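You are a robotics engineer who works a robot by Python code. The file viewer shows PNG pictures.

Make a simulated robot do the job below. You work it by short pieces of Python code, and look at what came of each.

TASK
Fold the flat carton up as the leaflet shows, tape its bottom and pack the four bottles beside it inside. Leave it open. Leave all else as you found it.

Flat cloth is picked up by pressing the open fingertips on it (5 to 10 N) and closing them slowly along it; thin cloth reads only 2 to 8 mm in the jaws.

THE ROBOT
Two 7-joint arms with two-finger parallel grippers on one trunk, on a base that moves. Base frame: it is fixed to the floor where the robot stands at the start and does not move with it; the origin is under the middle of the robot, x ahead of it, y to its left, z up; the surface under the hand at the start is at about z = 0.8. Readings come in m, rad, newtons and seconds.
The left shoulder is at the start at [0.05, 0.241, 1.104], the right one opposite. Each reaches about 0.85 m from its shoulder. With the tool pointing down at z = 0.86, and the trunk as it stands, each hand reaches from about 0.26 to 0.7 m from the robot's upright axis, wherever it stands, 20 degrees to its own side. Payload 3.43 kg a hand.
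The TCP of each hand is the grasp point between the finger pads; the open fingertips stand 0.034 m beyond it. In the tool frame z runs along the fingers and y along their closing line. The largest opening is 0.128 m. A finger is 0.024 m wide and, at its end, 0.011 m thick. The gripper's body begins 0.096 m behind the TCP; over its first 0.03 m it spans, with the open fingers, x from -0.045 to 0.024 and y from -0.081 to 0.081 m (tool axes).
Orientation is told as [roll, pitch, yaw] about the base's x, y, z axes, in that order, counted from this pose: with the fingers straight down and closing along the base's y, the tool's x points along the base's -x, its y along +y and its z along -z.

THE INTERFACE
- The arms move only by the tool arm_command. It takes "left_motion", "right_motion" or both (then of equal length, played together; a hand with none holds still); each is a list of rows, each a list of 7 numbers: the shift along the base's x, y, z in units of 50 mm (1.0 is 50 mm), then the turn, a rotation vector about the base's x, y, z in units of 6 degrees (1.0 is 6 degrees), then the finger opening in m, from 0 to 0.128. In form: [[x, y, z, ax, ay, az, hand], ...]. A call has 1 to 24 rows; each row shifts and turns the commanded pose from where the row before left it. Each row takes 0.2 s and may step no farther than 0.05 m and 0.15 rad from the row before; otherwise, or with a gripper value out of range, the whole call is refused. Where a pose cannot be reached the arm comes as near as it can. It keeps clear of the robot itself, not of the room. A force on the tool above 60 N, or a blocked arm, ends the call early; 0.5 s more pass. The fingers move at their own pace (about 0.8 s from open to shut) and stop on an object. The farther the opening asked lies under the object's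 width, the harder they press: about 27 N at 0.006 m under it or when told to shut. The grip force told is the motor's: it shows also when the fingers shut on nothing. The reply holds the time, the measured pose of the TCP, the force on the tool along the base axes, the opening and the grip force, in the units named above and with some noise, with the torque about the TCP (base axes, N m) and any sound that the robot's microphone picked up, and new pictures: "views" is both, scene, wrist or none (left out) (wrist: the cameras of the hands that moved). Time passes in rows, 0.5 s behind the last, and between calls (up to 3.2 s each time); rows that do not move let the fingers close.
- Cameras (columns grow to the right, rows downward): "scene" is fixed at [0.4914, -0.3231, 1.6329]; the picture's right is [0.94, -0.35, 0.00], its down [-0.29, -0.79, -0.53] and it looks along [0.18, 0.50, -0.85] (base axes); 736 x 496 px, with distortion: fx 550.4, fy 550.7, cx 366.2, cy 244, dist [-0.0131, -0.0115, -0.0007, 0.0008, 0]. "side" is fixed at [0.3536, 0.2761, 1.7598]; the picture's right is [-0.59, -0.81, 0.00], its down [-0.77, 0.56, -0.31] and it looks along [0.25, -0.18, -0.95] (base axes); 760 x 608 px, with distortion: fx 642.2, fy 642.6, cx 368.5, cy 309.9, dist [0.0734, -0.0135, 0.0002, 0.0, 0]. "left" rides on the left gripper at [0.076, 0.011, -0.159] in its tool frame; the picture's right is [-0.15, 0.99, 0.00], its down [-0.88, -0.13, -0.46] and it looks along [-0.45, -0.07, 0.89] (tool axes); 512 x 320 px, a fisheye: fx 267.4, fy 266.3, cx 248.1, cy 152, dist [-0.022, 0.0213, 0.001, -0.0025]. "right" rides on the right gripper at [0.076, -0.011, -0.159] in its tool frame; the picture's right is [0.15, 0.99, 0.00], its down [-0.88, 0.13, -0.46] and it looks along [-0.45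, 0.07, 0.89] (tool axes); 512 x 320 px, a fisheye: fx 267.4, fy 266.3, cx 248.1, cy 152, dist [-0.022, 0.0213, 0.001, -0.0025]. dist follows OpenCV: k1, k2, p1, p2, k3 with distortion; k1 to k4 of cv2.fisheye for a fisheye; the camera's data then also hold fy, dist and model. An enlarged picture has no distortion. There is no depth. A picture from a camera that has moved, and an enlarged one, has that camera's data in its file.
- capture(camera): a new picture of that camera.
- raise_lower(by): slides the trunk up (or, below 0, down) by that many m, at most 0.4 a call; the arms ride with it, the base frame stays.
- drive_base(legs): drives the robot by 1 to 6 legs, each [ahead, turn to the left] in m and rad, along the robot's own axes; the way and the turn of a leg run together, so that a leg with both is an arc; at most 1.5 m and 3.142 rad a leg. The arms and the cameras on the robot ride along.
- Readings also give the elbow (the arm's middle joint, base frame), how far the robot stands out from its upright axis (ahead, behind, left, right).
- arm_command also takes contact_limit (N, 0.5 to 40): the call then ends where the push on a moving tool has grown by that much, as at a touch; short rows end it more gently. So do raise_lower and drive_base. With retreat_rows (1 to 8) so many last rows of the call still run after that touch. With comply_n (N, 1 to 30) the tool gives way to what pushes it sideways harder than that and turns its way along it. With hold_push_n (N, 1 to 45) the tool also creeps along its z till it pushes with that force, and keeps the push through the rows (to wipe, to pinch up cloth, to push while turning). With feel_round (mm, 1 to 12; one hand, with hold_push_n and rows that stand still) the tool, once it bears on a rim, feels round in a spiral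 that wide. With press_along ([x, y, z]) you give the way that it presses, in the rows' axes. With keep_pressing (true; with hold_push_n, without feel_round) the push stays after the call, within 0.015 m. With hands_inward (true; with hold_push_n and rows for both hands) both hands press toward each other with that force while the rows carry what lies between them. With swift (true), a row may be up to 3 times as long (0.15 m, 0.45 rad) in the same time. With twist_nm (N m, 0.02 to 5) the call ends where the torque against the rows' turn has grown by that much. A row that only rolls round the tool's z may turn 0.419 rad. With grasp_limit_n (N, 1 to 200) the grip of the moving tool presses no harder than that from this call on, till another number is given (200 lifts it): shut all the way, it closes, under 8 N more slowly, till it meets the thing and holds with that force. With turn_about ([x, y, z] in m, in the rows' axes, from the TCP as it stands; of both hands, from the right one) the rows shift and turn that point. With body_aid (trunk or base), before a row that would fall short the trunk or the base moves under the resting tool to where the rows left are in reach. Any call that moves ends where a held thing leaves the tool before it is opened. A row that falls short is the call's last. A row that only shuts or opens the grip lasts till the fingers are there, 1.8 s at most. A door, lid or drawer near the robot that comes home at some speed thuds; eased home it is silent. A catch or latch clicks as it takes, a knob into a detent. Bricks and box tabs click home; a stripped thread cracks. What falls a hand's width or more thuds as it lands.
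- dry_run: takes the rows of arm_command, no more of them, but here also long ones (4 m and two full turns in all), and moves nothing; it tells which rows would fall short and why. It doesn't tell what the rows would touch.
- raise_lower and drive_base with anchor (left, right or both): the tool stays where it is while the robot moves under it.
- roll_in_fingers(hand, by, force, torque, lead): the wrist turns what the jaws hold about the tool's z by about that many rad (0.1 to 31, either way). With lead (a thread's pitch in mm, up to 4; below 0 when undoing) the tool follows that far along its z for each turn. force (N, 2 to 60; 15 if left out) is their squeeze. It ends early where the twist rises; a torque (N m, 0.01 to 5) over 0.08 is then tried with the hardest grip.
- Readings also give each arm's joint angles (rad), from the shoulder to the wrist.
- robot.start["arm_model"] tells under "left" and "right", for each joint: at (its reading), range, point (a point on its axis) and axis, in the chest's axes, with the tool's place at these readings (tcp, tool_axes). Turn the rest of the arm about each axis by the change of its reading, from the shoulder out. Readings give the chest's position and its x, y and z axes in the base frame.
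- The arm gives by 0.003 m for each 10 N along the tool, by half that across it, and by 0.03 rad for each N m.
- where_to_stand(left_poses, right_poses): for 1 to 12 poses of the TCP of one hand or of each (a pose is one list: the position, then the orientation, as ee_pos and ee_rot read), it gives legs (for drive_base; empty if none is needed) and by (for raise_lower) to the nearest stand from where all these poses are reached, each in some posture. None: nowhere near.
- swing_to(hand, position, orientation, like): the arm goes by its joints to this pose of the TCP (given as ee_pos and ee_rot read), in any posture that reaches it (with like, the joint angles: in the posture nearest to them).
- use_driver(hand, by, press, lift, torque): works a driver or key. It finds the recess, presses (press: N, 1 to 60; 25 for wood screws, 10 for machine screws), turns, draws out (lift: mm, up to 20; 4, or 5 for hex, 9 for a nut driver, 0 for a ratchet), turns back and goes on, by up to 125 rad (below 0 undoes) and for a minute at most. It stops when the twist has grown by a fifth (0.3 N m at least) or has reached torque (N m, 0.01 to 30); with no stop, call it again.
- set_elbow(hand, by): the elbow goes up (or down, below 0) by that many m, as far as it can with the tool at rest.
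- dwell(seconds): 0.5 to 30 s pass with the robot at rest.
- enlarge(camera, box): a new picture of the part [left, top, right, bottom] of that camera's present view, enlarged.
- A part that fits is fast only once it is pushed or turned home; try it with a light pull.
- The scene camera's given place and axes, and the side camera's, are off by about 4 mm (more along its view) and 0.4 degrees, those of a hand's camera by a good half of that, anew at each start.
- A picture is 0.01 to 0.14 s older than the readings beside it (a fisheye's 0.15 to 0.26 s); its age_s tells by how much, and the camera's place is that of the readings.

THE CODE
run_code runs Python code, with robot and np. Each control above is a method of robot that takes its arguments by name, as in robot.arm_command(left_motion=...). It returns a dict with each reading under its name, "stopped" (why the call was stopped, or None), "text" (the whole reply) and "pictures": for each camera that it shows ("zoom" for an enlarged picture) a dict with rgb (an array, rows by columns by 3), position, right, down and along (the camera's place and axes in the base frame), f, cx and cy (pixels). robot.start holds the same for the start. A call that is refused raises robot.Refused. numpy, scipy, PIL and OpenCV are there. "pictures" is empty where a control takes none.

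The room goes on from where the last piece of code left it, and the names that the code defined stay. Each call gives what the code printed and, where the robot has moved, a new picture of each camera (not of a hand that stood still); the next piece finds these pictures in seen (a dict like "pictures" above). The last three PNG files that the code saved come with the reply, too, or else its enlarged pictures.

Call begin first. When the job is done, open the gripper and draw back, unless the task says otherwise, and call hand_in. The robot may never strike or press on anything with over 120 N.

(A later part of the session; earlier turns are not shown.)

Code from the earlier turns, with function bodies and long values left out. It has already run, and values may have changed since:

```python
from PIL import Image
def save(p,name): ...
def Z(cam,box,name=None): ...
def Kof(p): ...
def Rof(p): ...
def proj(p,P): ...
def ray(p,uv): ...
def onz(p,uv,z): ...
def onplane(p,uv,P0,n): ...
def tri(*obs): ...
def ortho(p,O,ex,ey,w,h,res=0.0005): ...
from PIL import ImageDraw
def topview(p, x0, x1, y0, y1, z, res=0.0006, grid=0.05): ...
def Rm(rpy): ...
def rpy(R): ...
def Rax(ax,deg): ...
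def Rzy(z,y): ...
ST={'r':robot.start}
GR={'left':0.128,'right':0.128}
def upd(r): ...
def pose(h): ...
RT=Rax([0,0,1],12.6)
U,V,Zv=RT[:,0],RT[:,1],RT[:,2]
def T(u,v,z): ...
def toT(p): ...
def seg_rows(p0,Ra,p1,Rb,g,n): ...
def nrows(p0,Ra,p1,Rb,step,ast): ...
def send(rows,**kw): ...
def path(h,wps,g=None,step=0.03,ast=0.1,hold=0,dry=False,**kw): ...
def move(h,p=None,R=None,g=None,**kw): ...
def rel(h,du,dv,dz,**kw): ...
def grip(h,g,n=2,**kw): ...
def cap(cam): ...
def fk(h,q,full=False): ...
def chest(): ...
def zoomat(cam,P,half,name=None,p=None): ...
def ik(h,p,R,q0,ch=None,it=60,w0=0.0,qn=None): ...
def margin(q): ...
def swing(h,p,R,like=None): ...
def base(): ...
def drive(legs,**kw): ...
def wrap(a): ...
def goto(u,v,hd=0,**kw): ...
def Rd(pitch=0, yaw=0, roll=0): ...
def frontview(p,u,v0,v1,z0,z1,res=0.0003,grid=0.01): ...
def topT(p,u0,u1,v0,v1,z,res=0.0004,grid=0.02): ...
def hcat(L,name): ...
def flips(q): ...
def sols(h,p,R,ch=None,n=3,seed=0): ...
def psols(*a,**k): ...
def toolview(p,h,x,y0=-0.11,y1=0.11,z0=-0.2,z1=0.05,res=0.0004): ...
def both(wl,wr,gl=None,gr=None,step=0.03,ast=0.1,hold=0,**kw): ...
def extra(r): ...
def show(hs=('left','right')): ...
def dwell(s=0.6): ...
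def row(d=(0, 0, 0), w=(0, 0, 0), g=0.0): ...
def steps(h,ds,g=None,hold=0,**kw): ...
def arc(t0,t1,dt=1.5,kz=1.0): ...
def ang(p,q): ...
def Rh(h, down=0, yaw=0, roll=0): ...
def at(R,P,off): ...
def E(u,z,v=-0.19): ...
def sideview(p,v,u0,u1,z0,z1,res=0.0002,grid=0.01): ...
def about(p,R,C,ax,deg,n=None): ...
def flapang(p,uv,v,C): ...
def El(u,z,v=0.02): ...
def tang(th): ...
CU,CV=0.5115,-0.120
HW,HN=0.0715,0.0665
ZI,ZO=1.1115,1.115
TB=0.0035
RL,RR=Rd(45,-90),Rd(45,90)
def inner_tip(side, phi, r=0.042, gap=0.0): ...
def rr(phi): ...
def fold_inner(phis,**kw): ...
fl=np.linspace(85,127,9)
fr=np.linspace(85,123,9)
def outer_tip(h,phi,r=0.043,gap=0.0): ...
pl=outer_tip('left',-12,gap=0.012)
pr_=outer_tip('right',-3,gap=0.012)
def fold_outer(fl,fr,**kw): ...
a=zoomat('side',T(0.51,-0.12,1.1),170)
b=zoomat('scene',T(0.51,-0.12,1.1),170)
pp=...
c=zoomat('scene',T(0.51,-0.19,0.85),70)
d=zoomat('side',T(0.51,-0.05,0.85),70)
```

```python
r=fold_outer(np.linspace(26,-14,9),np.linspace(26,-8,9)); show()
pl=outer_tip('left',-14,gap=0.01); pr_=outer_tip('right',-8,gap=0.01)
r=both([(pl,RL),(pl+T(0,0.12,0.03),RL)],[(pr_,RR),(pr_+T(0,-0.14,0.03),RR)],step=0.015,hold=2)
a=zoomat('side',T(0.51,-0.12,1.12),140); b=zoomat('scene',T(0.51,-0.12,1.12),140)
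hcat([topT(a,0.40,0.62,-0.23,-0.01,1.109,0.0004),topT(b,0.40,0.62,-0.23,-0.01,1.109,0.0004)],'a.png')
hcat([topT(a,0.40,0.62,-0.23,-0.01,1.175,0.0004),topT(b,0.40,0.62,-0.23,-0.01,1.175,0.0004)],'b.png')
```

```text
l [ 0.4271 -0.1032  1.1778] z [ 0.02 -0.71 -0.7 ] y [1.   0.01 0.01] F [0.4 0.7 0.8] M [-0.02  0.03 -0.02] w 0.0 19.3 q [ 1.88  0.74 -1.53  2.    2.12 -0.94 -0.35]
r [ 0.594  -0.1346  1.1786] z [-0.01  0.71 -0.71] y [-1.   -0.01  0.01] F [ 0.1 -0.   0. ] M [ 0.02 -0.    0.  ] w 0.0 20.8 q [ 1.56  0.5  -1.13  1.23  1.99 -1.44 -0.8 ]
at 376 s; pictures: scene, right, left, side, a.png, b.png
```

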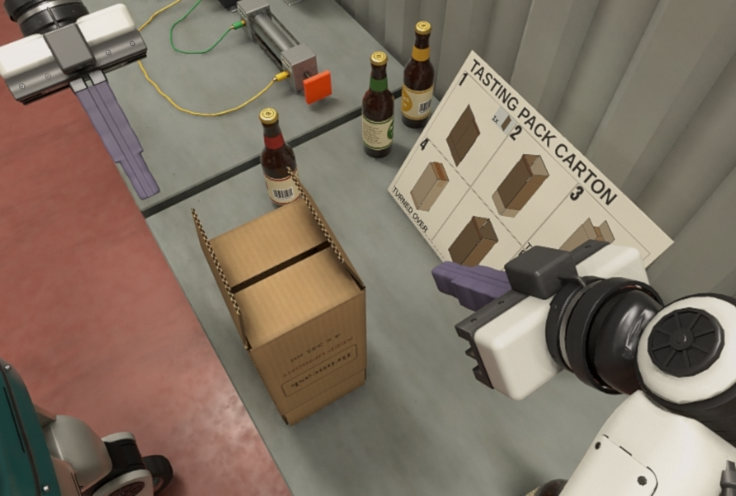

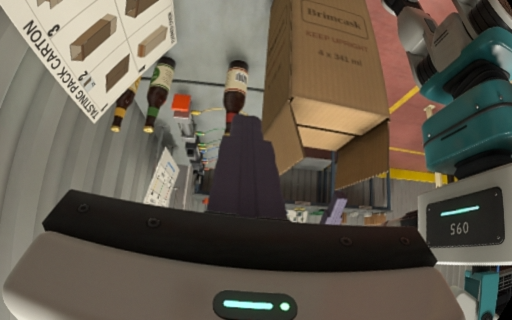

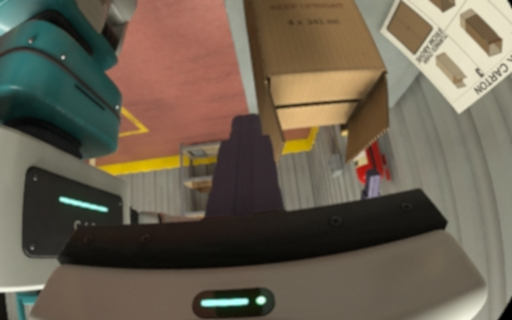

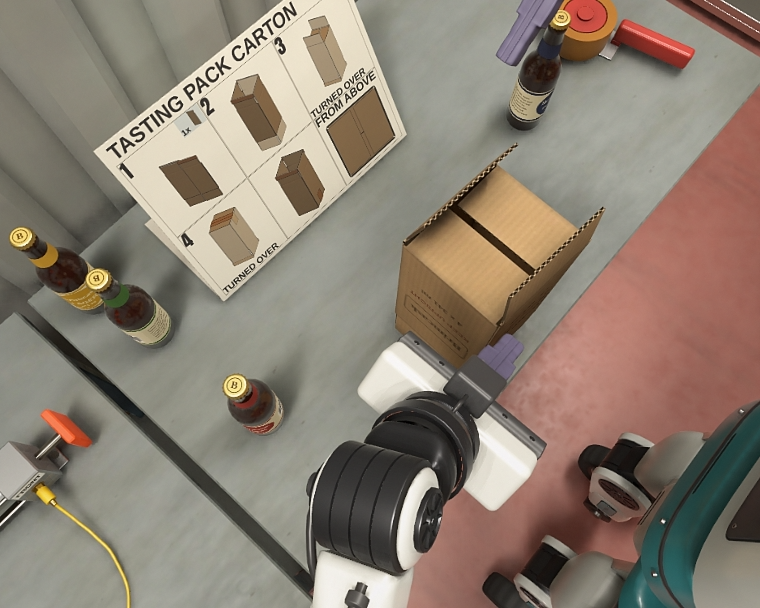

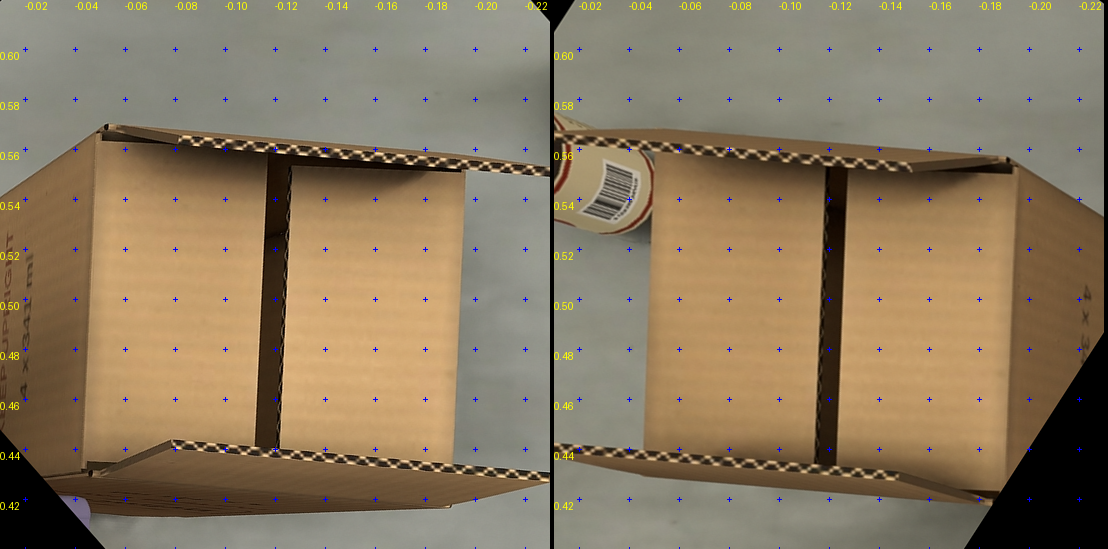

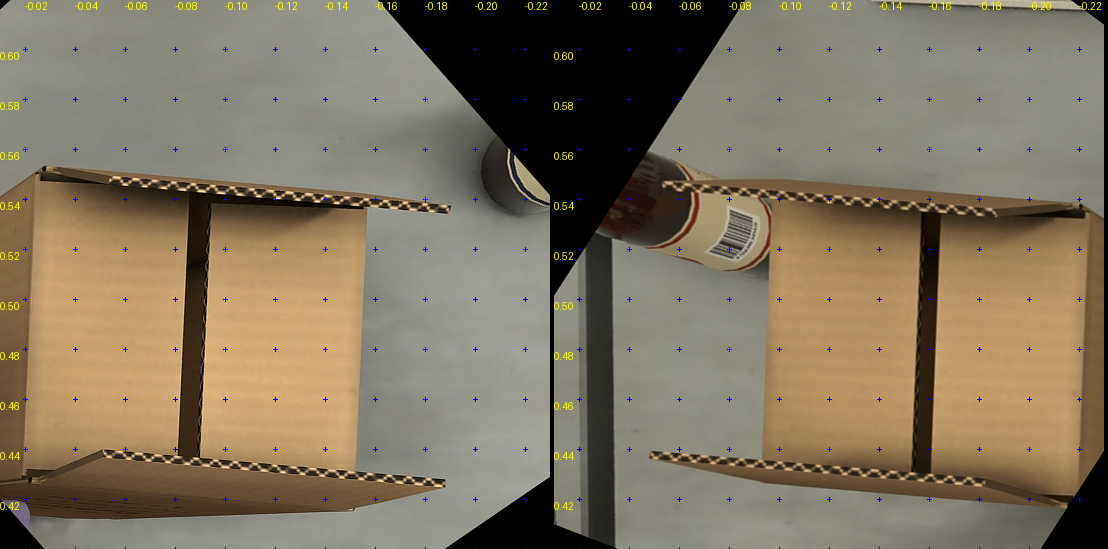

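```python
CF={'c':(0.496,-0.119),'yaw':-5.0}
def RC(): return RT@Rax([0,0,1],CF['yaw'])
def Cp(a,b,z): return T(*CF['c'],0)+RC()@np.array([a,b,z],float)
def Cv(a,b,z): return RC()@np.array([a,b,z],float)
def outer_pose(h,phi,r=0.052,gap=0.0):
    s=-1 if h=='left' else 1
    R=Rd(45,90*s+CF['yaw']); f=np.radians(phi)
    d=Cv(-s*np.sin(f),0,np.cos(f)); n=Cv(s*np.cos(f),0,np.sin(f))
    con=Cp(s*HN,0,ZO)+d*r+n*(TB+gap)
    tip=con+Cv(s*0.010,s*0.007,0.007)
    return (tip-R[:,2]*0.034,R)
def fold_outer(fl,fr,r0=0.052,**kw):
    return both([outer_pose('left',f,r0) for f in fl],[outer_pose('right',f,r0) for f in fr],step=0.004,hold=3,**kw)
pl,Rl=outer_pose('left',6,gap=0.012); pr_,Rr=outer_pose('right',18,gap=0.012)
r=both([(pl+Cv(0,0.10,0.02),Rl),(pl,Rl)],[(pr_+Cv(0,-0.10,0.02),Rr),(pr_,Rr)],step=0.015,hold=2); show()
r=fold_outer(np.linspace(4,45,9),np.linspace(16,45,9)); show()
a=zoomat('side',T(0.5,-0.12,1.1),170); b=zoomat('scene',T(0.5,-0.12,1.1),170); hcat([a['rgb'],b['rgb']],'a.png')
```

```text
l [ 0.4126 -0.0941  1.1998] z [-0.06 -0.7  -0.71] y [ 1.   -0.09  0.  ] F [ 0.1 -0.2  0.6] M [0.02 0.03 0.02] w 0.0 18.6 q [ 1.85  0.74 -1.42  1.95  2.21 -1.08 -0.44]
r [ 0.5706 -0.1421  1.1994] z [ 0.07  0.7  -0.71] y [-1.    0.09 -0.  ] F [ 0.8 -0.1 -0.1] M [-0.01  0.01 -0.02] w 0.0 21.1 q [ 1.56  0.59 -1.08  1.43  1.94 -1.4  -0.58]
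l [ 0.4547 -0.0986  1.1856] z [-0.07 -0.71 -0.7 ] y [ 1.   -0.09 -0.  ] F [-3.5  0.7  1.8] M [ 0.03  0.08 -0.08] w 0.0 18.7 q [ 1.79  0.68 -1.45  1.8   2.2  -1.09 -0.56]
r [ 0.5374 -0.1419  1.1861] z [ 0.06  0.7  -0.71] y [-1.    0.09 -0.  ] F [ 4.2 -0.7  0.6] M [ 0.01 -0.16 -0.05] w 0.0 20.2 q [ 1.52  0.67 -1.08  1.61  1.93 -1.34 -0.51]
at 383 s; pictures: scene, right, left, side, a.png
```

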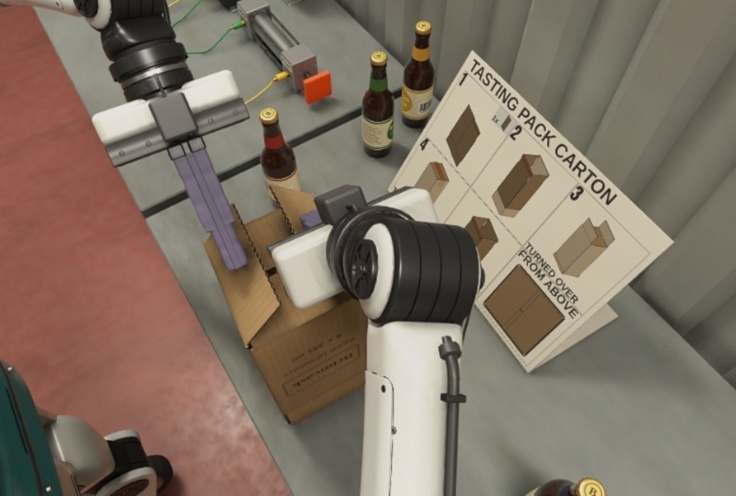

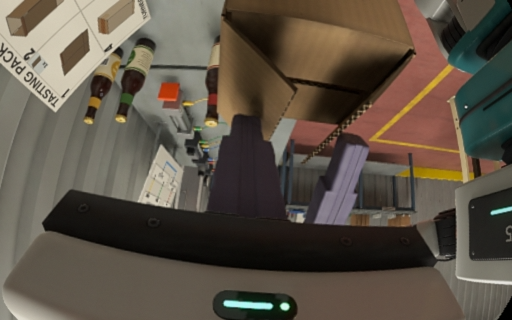

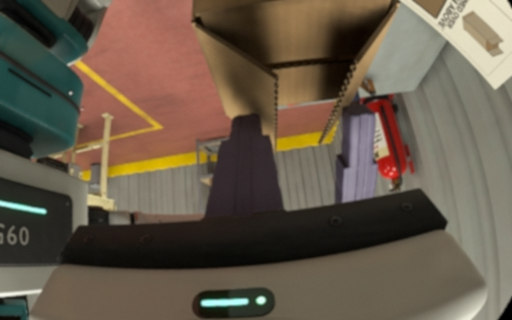

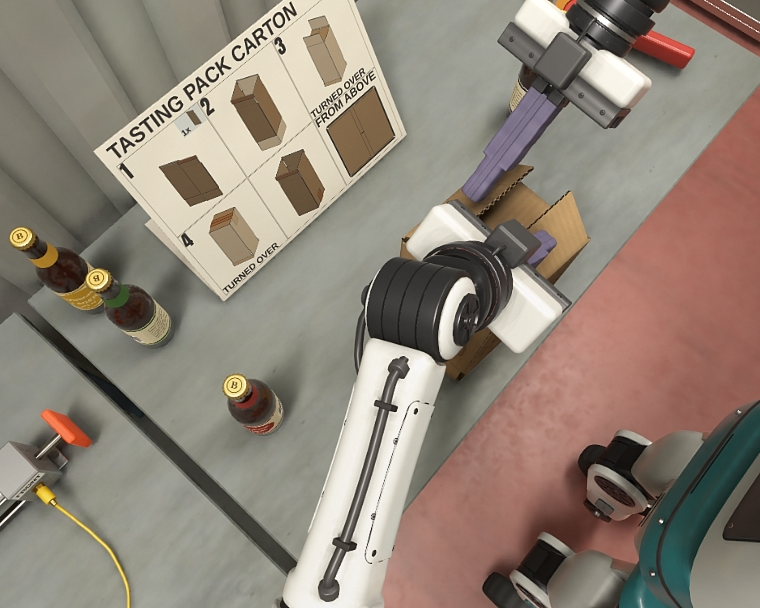

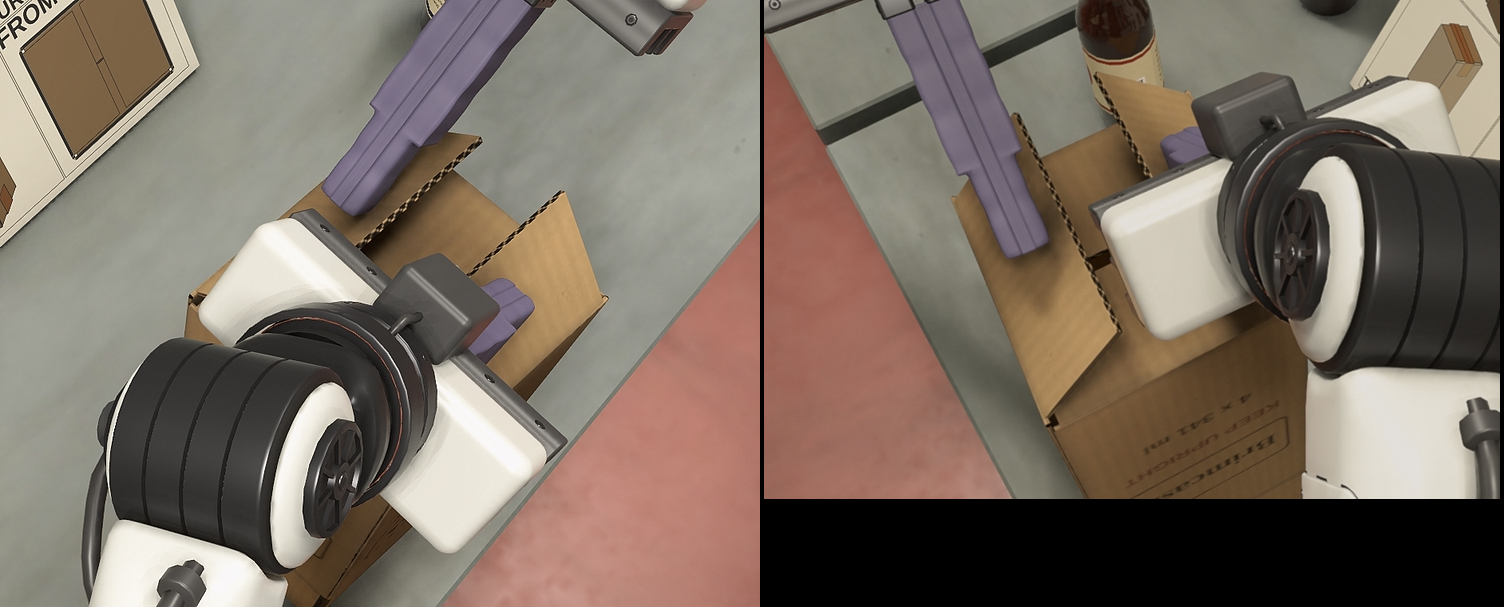

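```python
r=fold_outer(np.linspace(50,75,6),np.linspace(50,75,6)); show()
r=fold_outer(np.linspace(78,90,5),np.linspace(78,90,5)); show()
a=zoomat('side',T(0.5,-0.12,1.1),170); b=zoomat('scene',T(0.5,-0.12,1.05),170); hcat([a['rgb'],b['rgb']],'a.png')
c=zoomat('left',Cp(0,0,1.115),110); d=zoomat('right',Cp(0,0,1.115),110); hcat([c['rgb'],d['rgb']],'b.png')
```

```text
l [ 0.4711 -0.1001  1.1647] z [-0.06 -0.7  -0.71] y [ 1.   -0.09  0.  ] F [-4.6  0.5  2.7] M [-0.05  0.06 -0.06] w 0.0 19.4 q [ 1.74  0.66 -1.46  1.76  2.17 -1.08 -0.6 ]
r [ 0.521  -0.1382  1.1638] z [ 0.06  0.7  -0.71] y [-1.    0.09 -0.  ] F [ 4.  -1.2  2.7] M [-0.02 -0.14 -0.03] w 0.0 20.5 q [ 1.46  0.7  -1.09  1.71  1.9  -1.29 -0.47]
l [ 0.4739 -0.1     1.1508] z [-0.06 -0.71 -0.71] y [ 1.   -0.08  0.  ] F [-1.6 -1.3  3.1] M [-0.1   0.06 -0.02] w 0.0 19.4 q [ 1.71  0.67 -1.47  1.77  2.15 -1.06 -0.62]
r [ 0.5191 -0.1378  1.149 ] z [ 0.06  0.71 -0.71] y [-1.    0.09 -0.  ] F [ 1.9 -0.   3.1] M [ 0.04 -0.03 -0.05] w 0.0 21.6 q [ 1.43  0.72 -1.09  1.74  1.88 -1.26 -0.48]
at 388 s; pictures: scene, right, left, side, a.png, b.png
```

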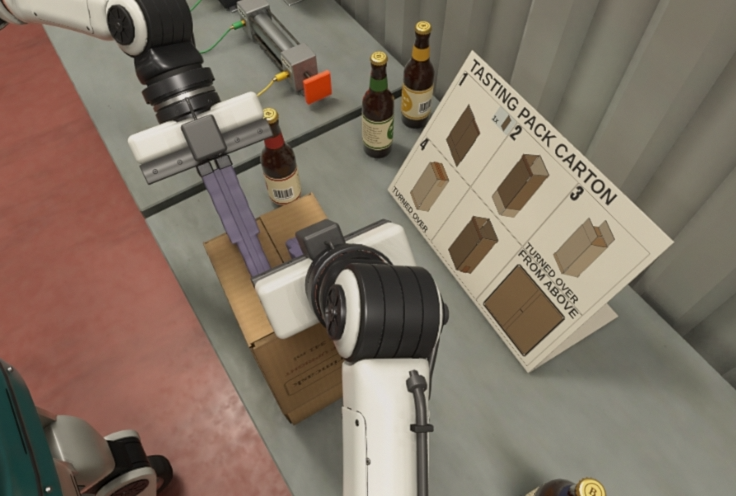

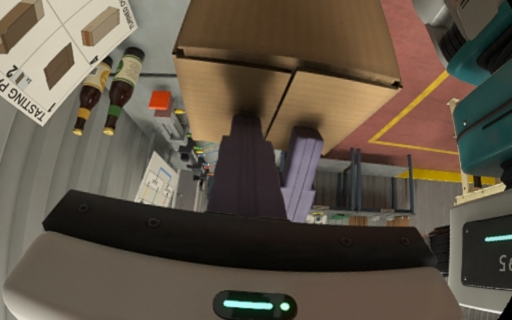

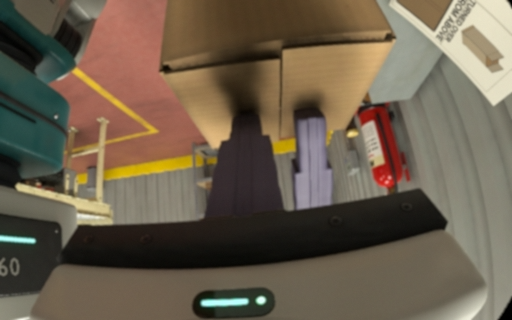

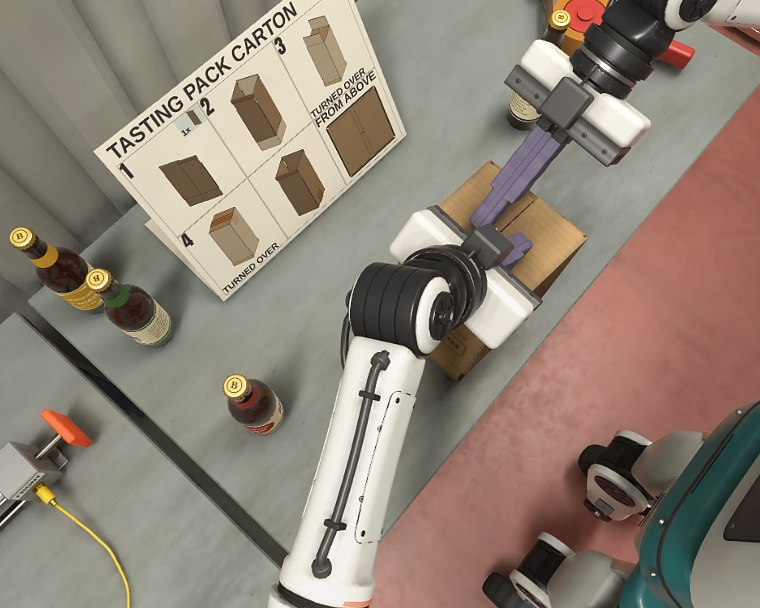

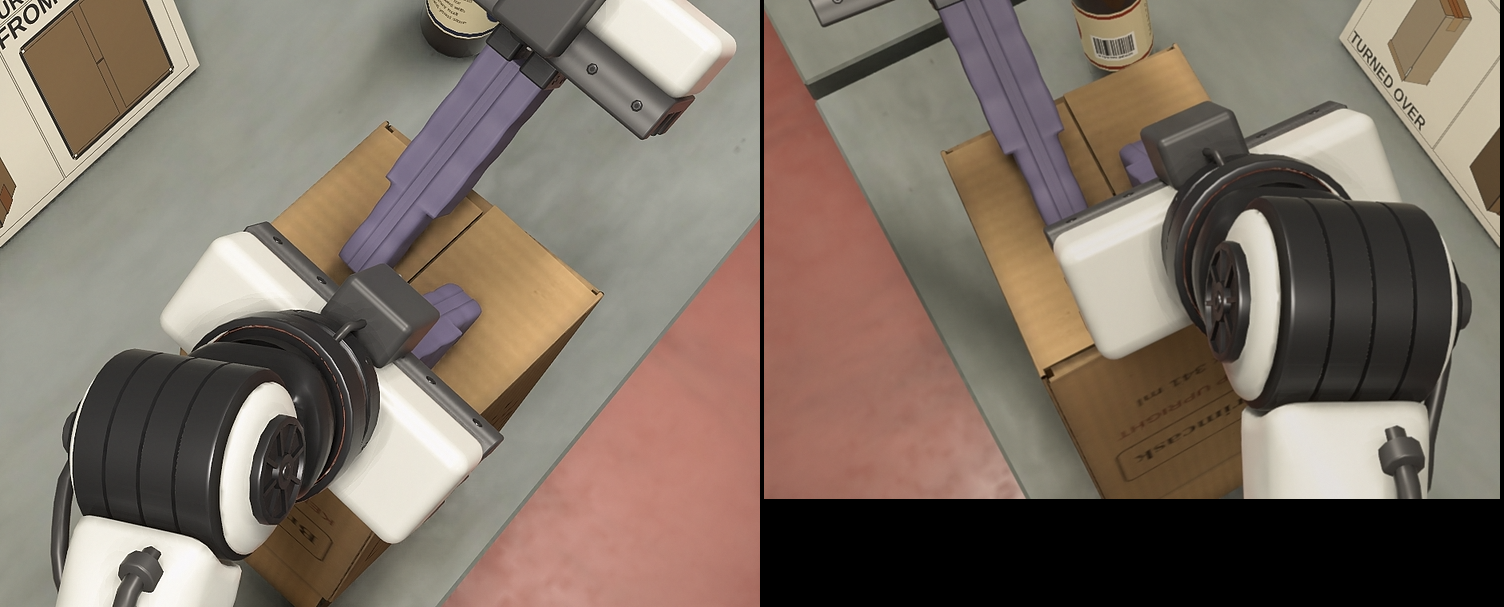

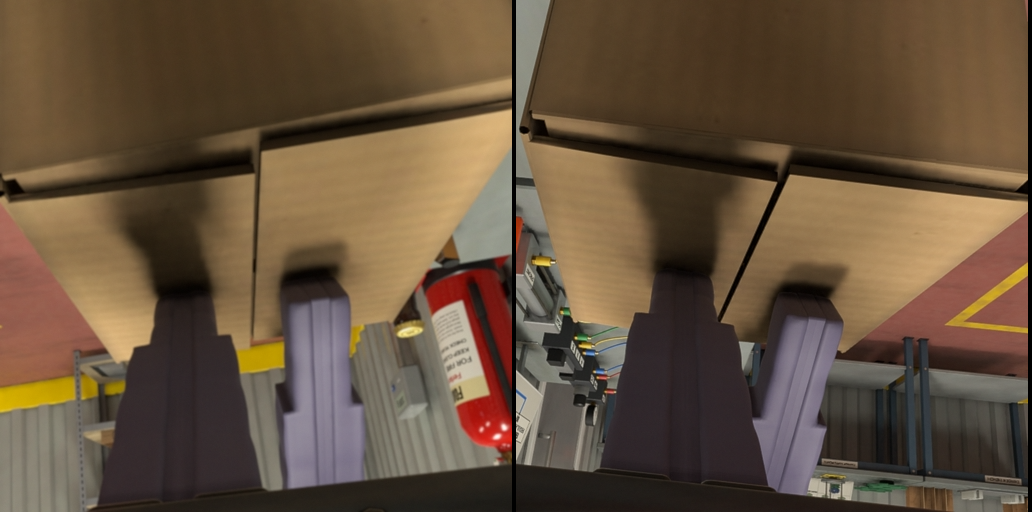

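```python
r=send({'left':[row((0,0,-0.001))]*2+[row()]*4,'right':[row((0,0,-0.001))]*2+[row()]*4}); show()
for i in range(3):
    r=dwell(15); print(toT(r['left_wrist_force']),toT(r['right_wrist_force']),toT(pose('left')[0]),toT(pose('right')[0]))
b=zoomat('scene',T(0.5,-0.16,0.9),110,'a.png')
```

```text
l [ 0.4741 -0.0997  1.1485] z [-0.05 -0.71 -0.7 ] y [ 1.   -0.08  0.01] F [ 0.1 -2.2  3.5] M [-0.13  0.04  0.  ] w 0.0 19.1 q [ 1.71  0.67 -1.47  1.78  2.14 -1.05 -0.62]
r [ 0.5179 -0.1396  1.1489] z [ 0.06  0.71 -0.71] y [-1.    0.09 -0.  ] F [ 0.7 -1.   5.1] M [ 0.06 -0.04 -0.02] w 0.0 21.2 q [ 1.42  0.72 -1.09  1.74  1.88 -1.26 -0.48]
[-1.1194 -1.7991  4.6   ] [ 0.9426 -0.8255  5.    ] [ 0.474  -0.0996  1.1485] [ 0.5177 -0.1395  1.1489]
[ 0.8565 -0.2939  4.8   ] [ 0.3789 -0.597   4.1   ] [ 0.4739 -0.0995  1.1485] [ 0.5177 -0.1395  1.1488]
[-0.0115 -0.5098  4.    ] [ 1.364  -2.1493  4.5   ] [ 0.4739 -0.0994  1.1485] [ 0.5177 -0.1395  1.1488]
at 434 s; pictures: scene, side, a.png
```

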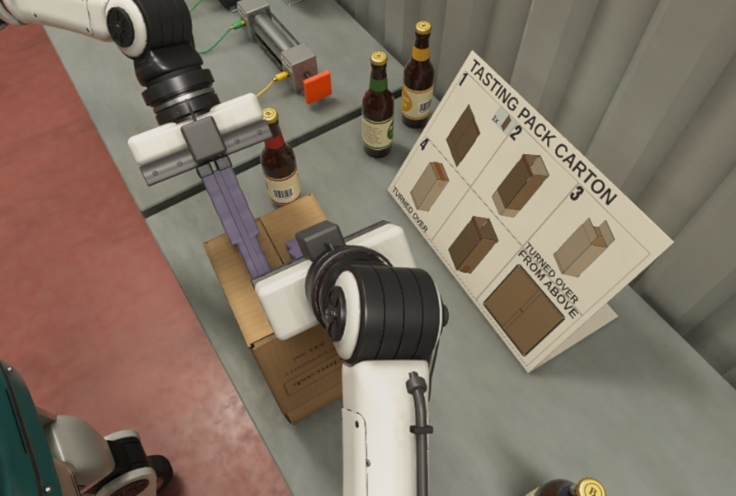

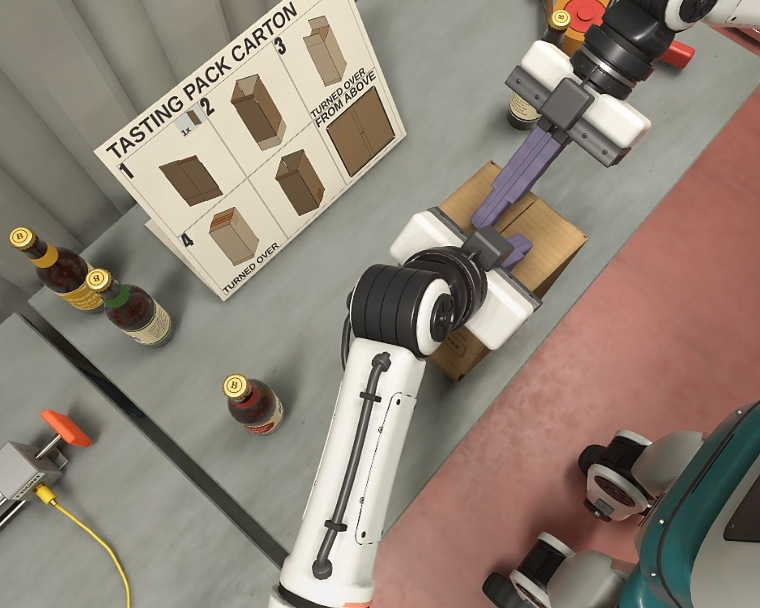

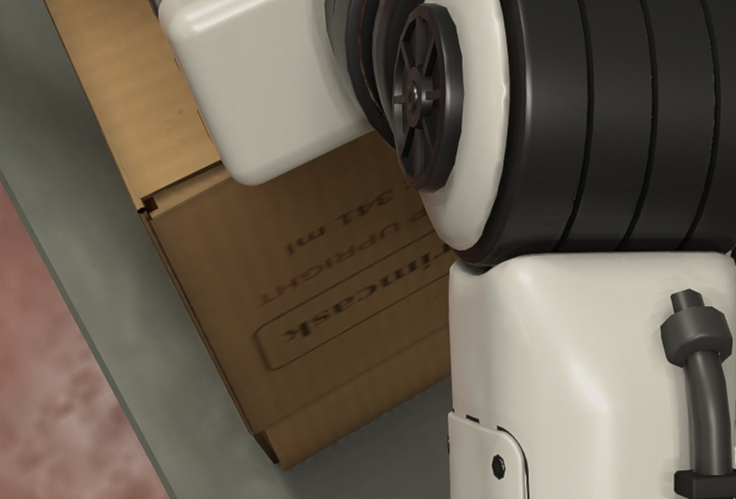

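```python
r=fold_outer(np.linspace(85,45,9),np.linspace(85,45,9)); show()
pl,Rl=outer_pose('left',45,gap=0.025); pr_,Rr=outer_pose('right',45,gap=0.025)
r=both([(pl,Rl),(pl+Cv(0.02,0.2,0.02),Rl)],[(pr_,Rr),(pr_+Cv(-0.02,-0.2,0.02),Rr)],step=0.015,hold=2)
a=zoomat('side',T(0.5,-0.12,1.12),140); b=zoomat('scene',T(0.5,-0.12,1.12),140); hcat([a['rgb'],b['rgb']],'a.png')
hcat([topT(a,0.40,0.62,-0.23,-0.01,1.109,0.0004),topT(b,0.40,0.62,-0.23,-0.01,1.109,0.0004)],'b.png')
d=zoomat('right',Cp(0,-0.07,1.115),110); d['rgb'].shape
def wallview(p,b,a0=-0.1,a1=0.1,z0=1.02,z1=1.19,res=0.0003):
    im=Image.fromarray(ortho(p,Cp(a0,b,z1),Cv(1,0,0),-Zv,a1-a0,z1-z0,res)); d=ImageDraw.Draw(im)
    for z in np.arange(np.ceil(z0*100)/100,z1,0.01):
        d.text((0,(z1-z)/res),'%.2f'%z,fill=(255,255,0))
        for a in np.arange(a0,a1,0.01): x,y=(a-a0)/res,(z1-z)/res; d.line([x-1,y,x+1,y],fill=(0,255,255)); d.line([x,y-1,x,y+1],fill=(0,255,255))
    for a in np.arange(a0,a1,0.02): d.text(((a-a0)/res,0),'%.2f'%a,fill=(255,255,0))
    return im
c=zoomat('left',Cp(0,0.07,1.115),110)
hcat([wallview(d,-0.069),wallview(c,0.069)],'c.png')
```

```text
l [ 0.4548 -0.0968  1.1821] z [-0.06 -0.7  -0.71] y [ 1.   -0.08  0.  ] F [ 0.3  0.7 -0.3] M [-0.   -0.01 -0.01] w 0.0 19.4 q [ 1.78  0.68 -1.45  1.82  2.18 -1.09 -0.55]
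r [ 0.5373 -0.1371  1.1812] z [ 0.06  0.7  -0.71] y [-1.    0.09  0.  ] F [-0.8  0.1  1. ] M [0.01 0.02 0.03] w 0.0 21.6 q [ 1.5   0.66 -1.07  1.62  1.91 -1.34 -0.49]
at 442 s; pictures: scene, right, left, side, a.png, b.png, c.png
```

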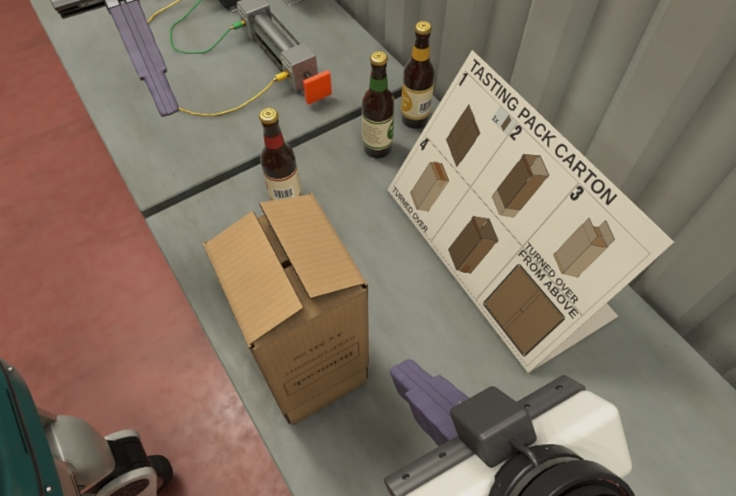

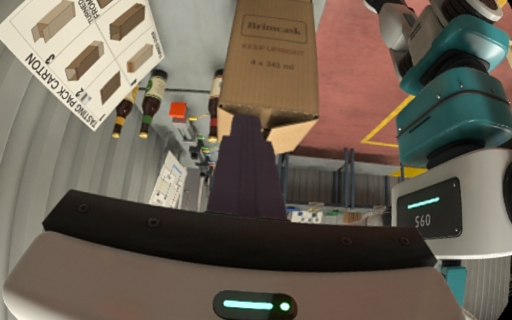

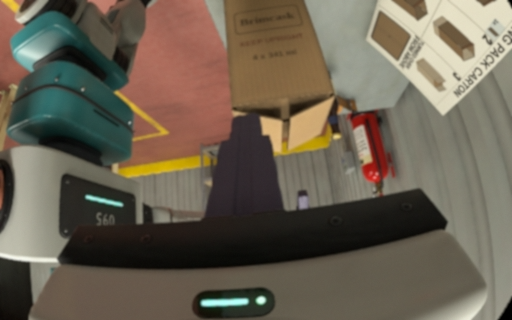

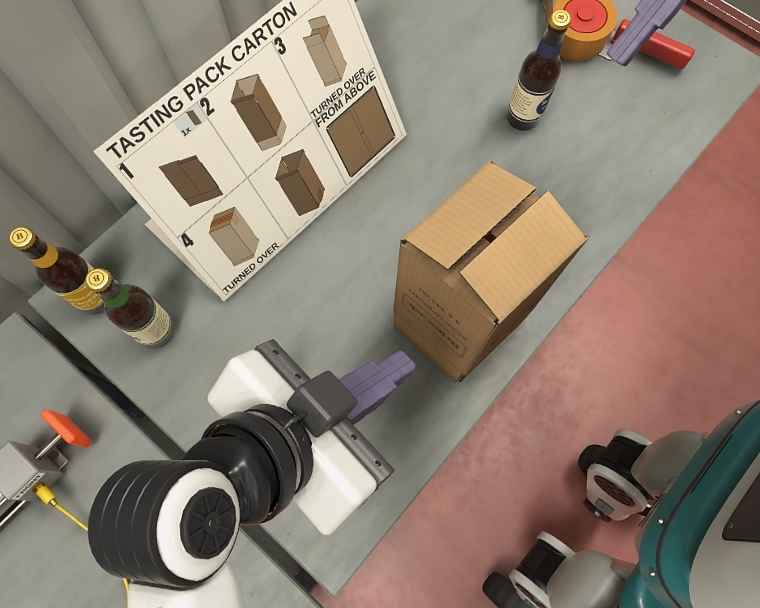

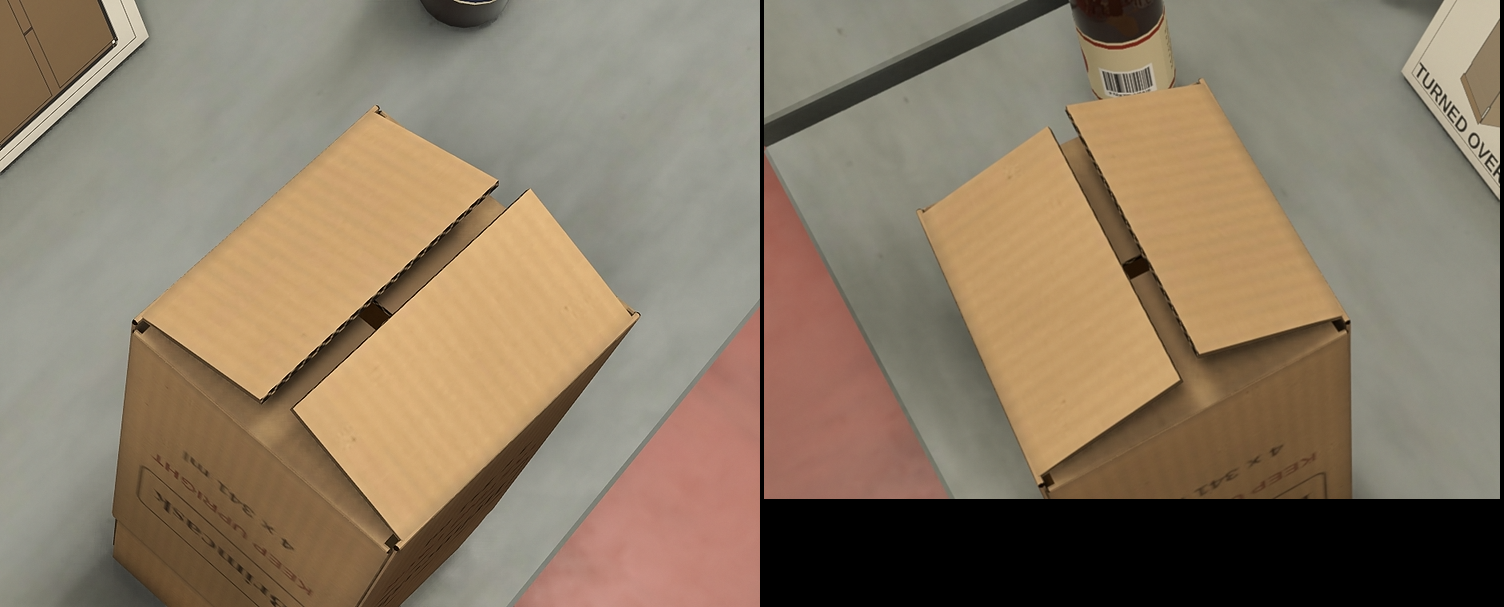

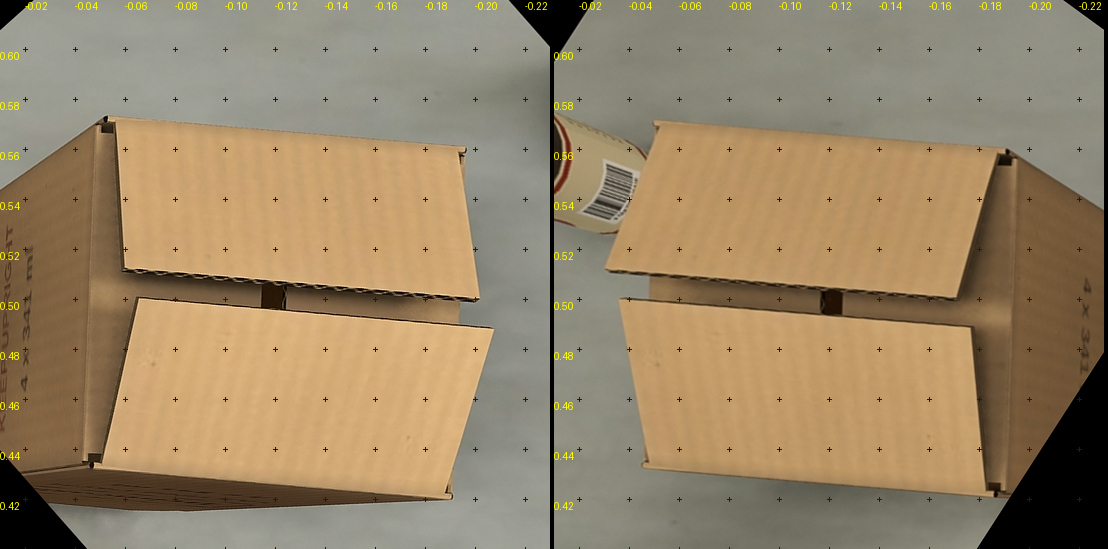

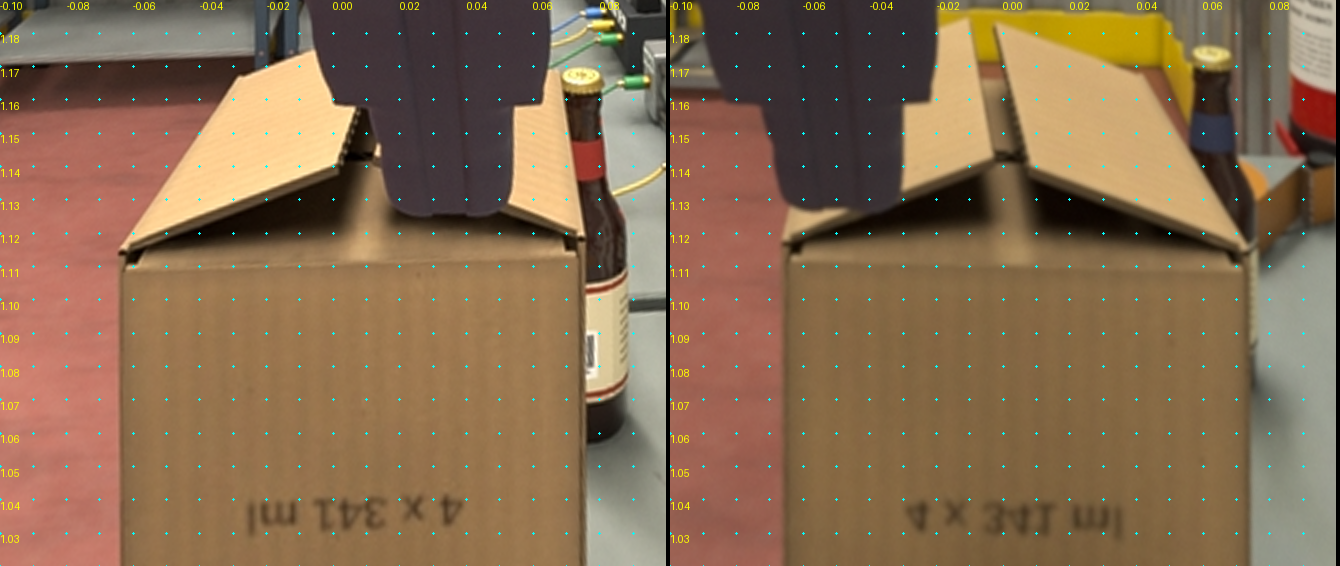

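```python
CF={'c':(0.498,-0.119),'yaw':-2.2}
def side_pose(h,d,z,du=0):
    s=1 if h=='left' else -1; R=Rd(90,-90*s+CF['yaw'])
    return (Cp(du,s*(0.075+0.034+d),z),R)
for h in ('left','right'): psols(h,*side_pose(h,0,1.0),n=0)
L=[(side_pose('left',0.08,1.12)[0],Rd(70,-92.2)),side_pose('left',0.05,1.0,0.003),side_pose('left',0.004,1.0,0.003)]
Q=[(side_pose('right',0.08,1.12)[0],Rd(70,87.8)),side_pose('right',0.05,1.0,-0.003),side_pose('right',0.004,1.0,-0.003)]
path('left',L,dry=True,step=0.04); path('right',Q,dry=True,step=0.04)
r=both(L,Q,gl=0.07,gr=0.07,step=0.02,hold=2); show()
```

```text
[ 0.93  0.85 -1.34  1.43 -0.2   1.05  1.21] 0.96 [0.27 0.37 1.1 ]
    [ 0.55  0.68 -0.69  1.43 -0.72  1.2   1.54] 0.81 [0.23 0.33 1.02]
    [ 0.39  0.4  -0.24  1.43  2.02 -1.45 -1.41] 0.56 [0.21 0.27 0.97]
    [ 0.85  1.01 -1.29  1.5  -0.15  1.05  1.16] 0.95 [ 0.23 -0.59  1.11]
    [ 0.41  0.79 -0.55  1.5  -0.68  1.2   1.52] 0.81 [ 0.2  -0.55  1.03]
    [ 0.28  0.48 -0.1   1.51  2.05 -1.47 -1.4 ] 0.54 [ 0.19 -0.47  0.97]
every row is in reach
every row is in reach
l [ 0.5058 -0.0072  1.0019] z [-0.04 -1.   -0.  ] y [ 1.   -0.04 -0.  ] F [ 0.4  0.3 -0.1] M [0.02 0.01 0.  ] w 0.0701 0.1 q [ 0.62  0.72 -0.78  1.43  2.51 -1.17 -1.63]
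r [ 0.4914 -0.2316  1.0005] z [ 0.04  1.   -0.01] y [-1.    0.04  0.  ] F [ 0.4 -1.   0.7] M [0.01 0.04 0.01] w 0.0703 0.0 q [ 0.41  0.82 -0.56  1.53  2.48 -1.19 -1.61]
at 446 s; pictures: scene, right, left, side
```

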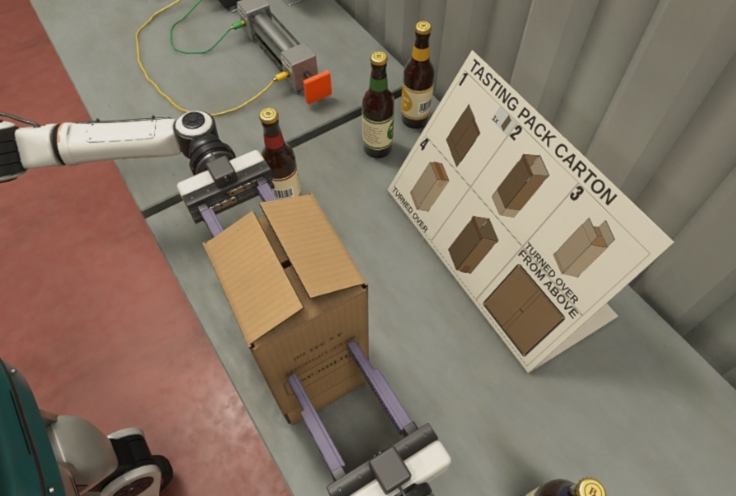

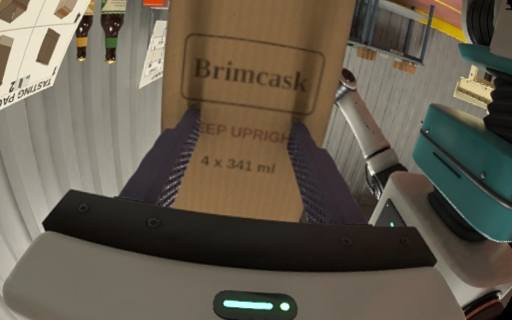

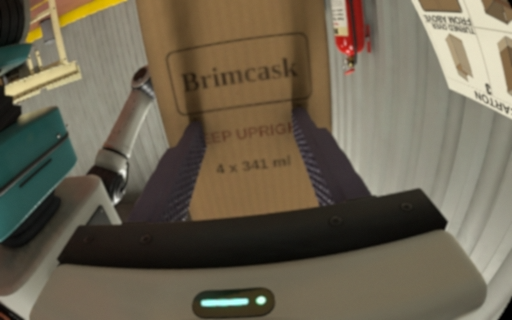

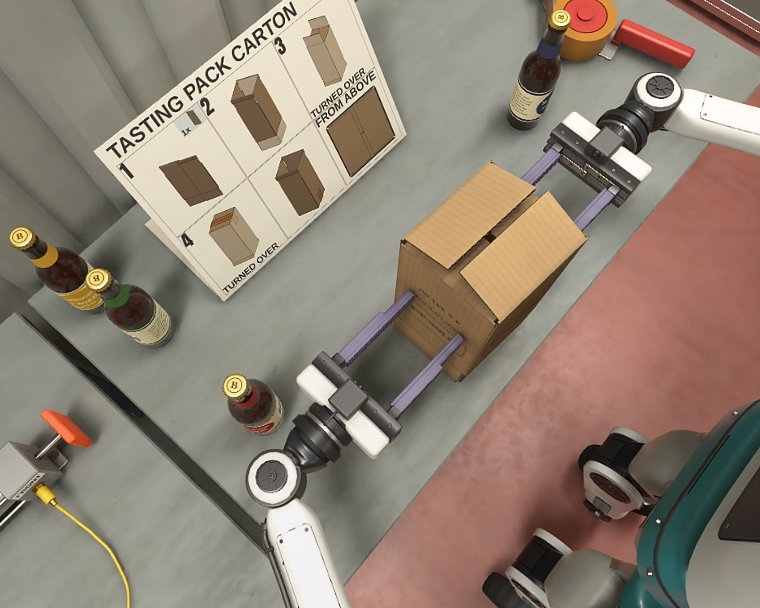

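```python
def two(dl,dr,n=1,wl=(0,0,0),wr=(0,0,0),hold=3,**kw):
    dl=np.array(dl)/n; dr=np.array(dr)/n; wl=np.array(wl)/n; wr=np.array(wr)/n
    return send({'left':[row(dl,wl,GR['left'])]*n+[row(g=GR['left'])]*hold,'right':[row(dr,wr,GR['right'])]*n+[row(g=GR['right'])]*hold},**kw)
def F(h): return toT(ST['r'][h+'_wrist_force'])
def M(h): return toT(ST['r'][h+'_wrist_torque'])
for i in range(6):
    r=two((0,-0.0015,0),(0,0.0015,0)); print(i,F('left').round(1),F('right').round(1),toT(pose('left')[0]-pose('right')[0]))
    if F('left')[1]-F('right')[1]>9: break
show()
```

```text
0 [-0.6  0.1 -0.2] [ 1.1 -0.2  0.1] [0.016  0.2206 0.0006]
1 [-0.6 -0.5  0.4] [-0.4 -0.1  0.3] [0.015  0.2179 0.0005]
2 [ 0.4  1.9 -0.8] [-0.6 -2.5  0.4] [0.0163 0.2157 0.0005]
3 [-0.3  5.1  0.4] [-1.6 -4.3 -0.8] [ 0.0161  0.2158 -0.0007]
l [ 0.507  -0.0115  1.0009] z [-0.04 -1.   -0.  ] y [ 1.   -0.04 -0.  ] F [-0.3  5.1  0.4] M [-0.   -0.01  0.05] w 0.0701 0.1 q [ 0.62  0.71 -0.78  1.43  2.5  -1.16 -1.63]
r [ 0.4909 -0.2273  1.0016] z [ 0.04  1.   -0.  ] y [-1.    0.04  0.  ] F [-1.6 -4.3 -0.8] M [ 0.06 -0.01  0.08] w 0.0703 0.0 q [ 0.41  0.81 -0.56  1.54  2.47 -1.18 -1.61]
at 450 s; pictures: scene, right, left, side
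```

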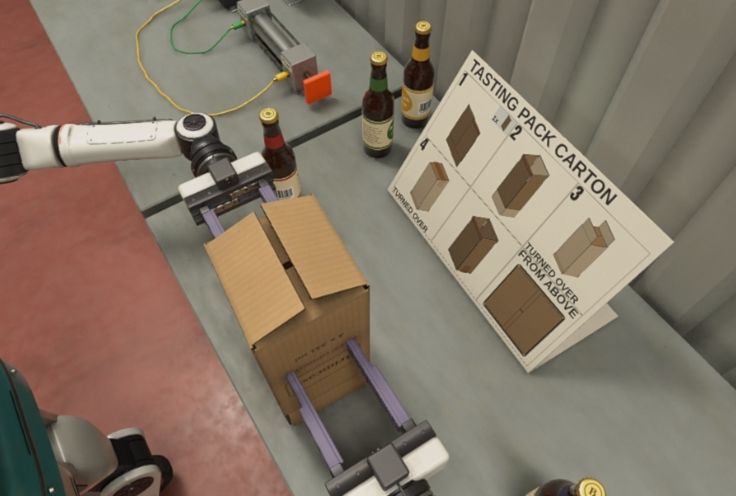

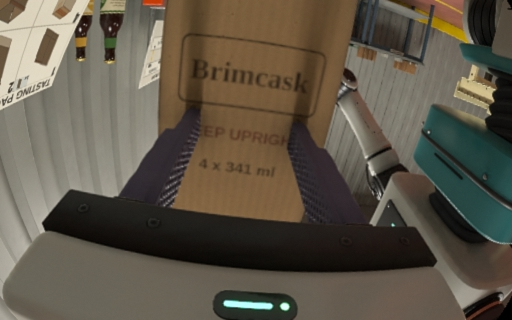

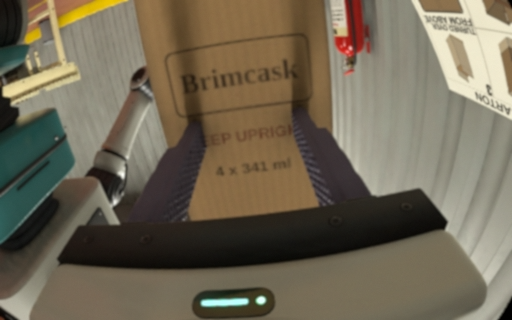

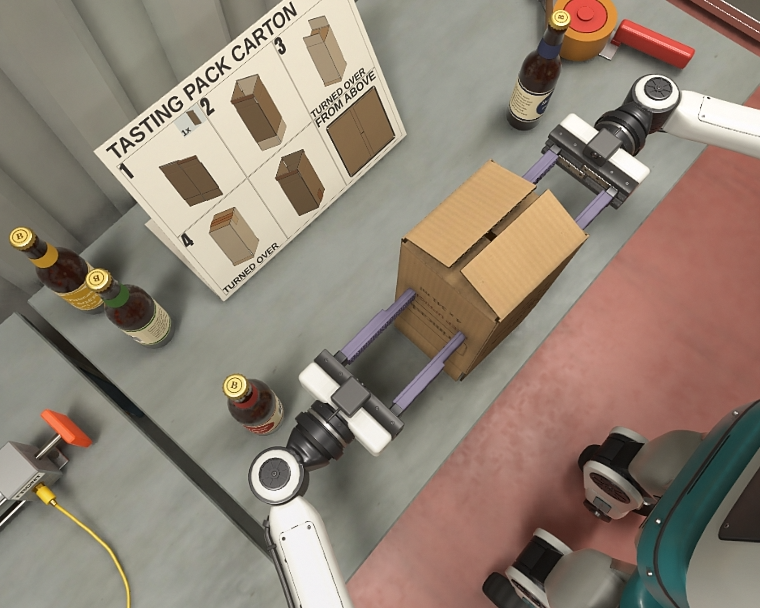

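```python
r=two((0,-0.0005,0.007),(0,0.0005,0.007),n=4); show()
r=two((0.012-0.0085,0,0),(0.012+0.0085,0,0),n=8,wl=(0,0,2.2),wr=(0,0,2.2)); show()
a=zoomat('side',T(0.51,-0.12,1.12),130); b=zoomat('scene',T(0.51,-0.12,1.12),130)
hcat([topT(a,0.40,0.62,-0.23,-0.01,1.116,0.0004),topT(b,0.40,0.62,-0.23,-0.01,1.116,0.0004)],'b.png')
```

```text
l [ 0.5064 -0.0109  1.0074] z [-0.04 -1.   -0.  ] y [ 1.   -0.04 -0.  ] F [ 0.   6.6 -0.2] M [-0.05  0.04 -0.01] w 0.0701 0.0 q [ 0.62  0.72 -0.78  1.45  2.5  -1.15 -1.61]
r [ 0.4918 -0.2272  1.0075] z [ 0.04  1.   -0.  ] y [-1.    0.04  0.  ] F [-0.2 -6.2 -0.4] M [ 0.05 -0.03  0.08] w 0.0703 0.1 q [ 0.42  0.82 -0.56  1.55  2.47 -1.18 -1.59]
l [ 0.5098 -0.0112  1.0085] z [ 0. -1. -0.] y [ 1.  0. -0.] F [ 0.   6.1 -1.4] M [-0.02 -0.04 -0.01] w 0.0701 0.1 q [ 0.6   0.74 -0.77  1.48  2.49 -1.1  -1.6 ]
r [ 0.5109 -0.2278  1.0074] z [-0.  1. -0.] y [-1. -0.  0.] F [-0.3 -6.4  0.1] M [0.07 0.04 0.14] w 0.0704 0.0 q [ 0.52  0.77 -0.61  1.42  2.47 -1.26 -1.59]
at 454 s; pictures: scene, right, left, side, b.png
```

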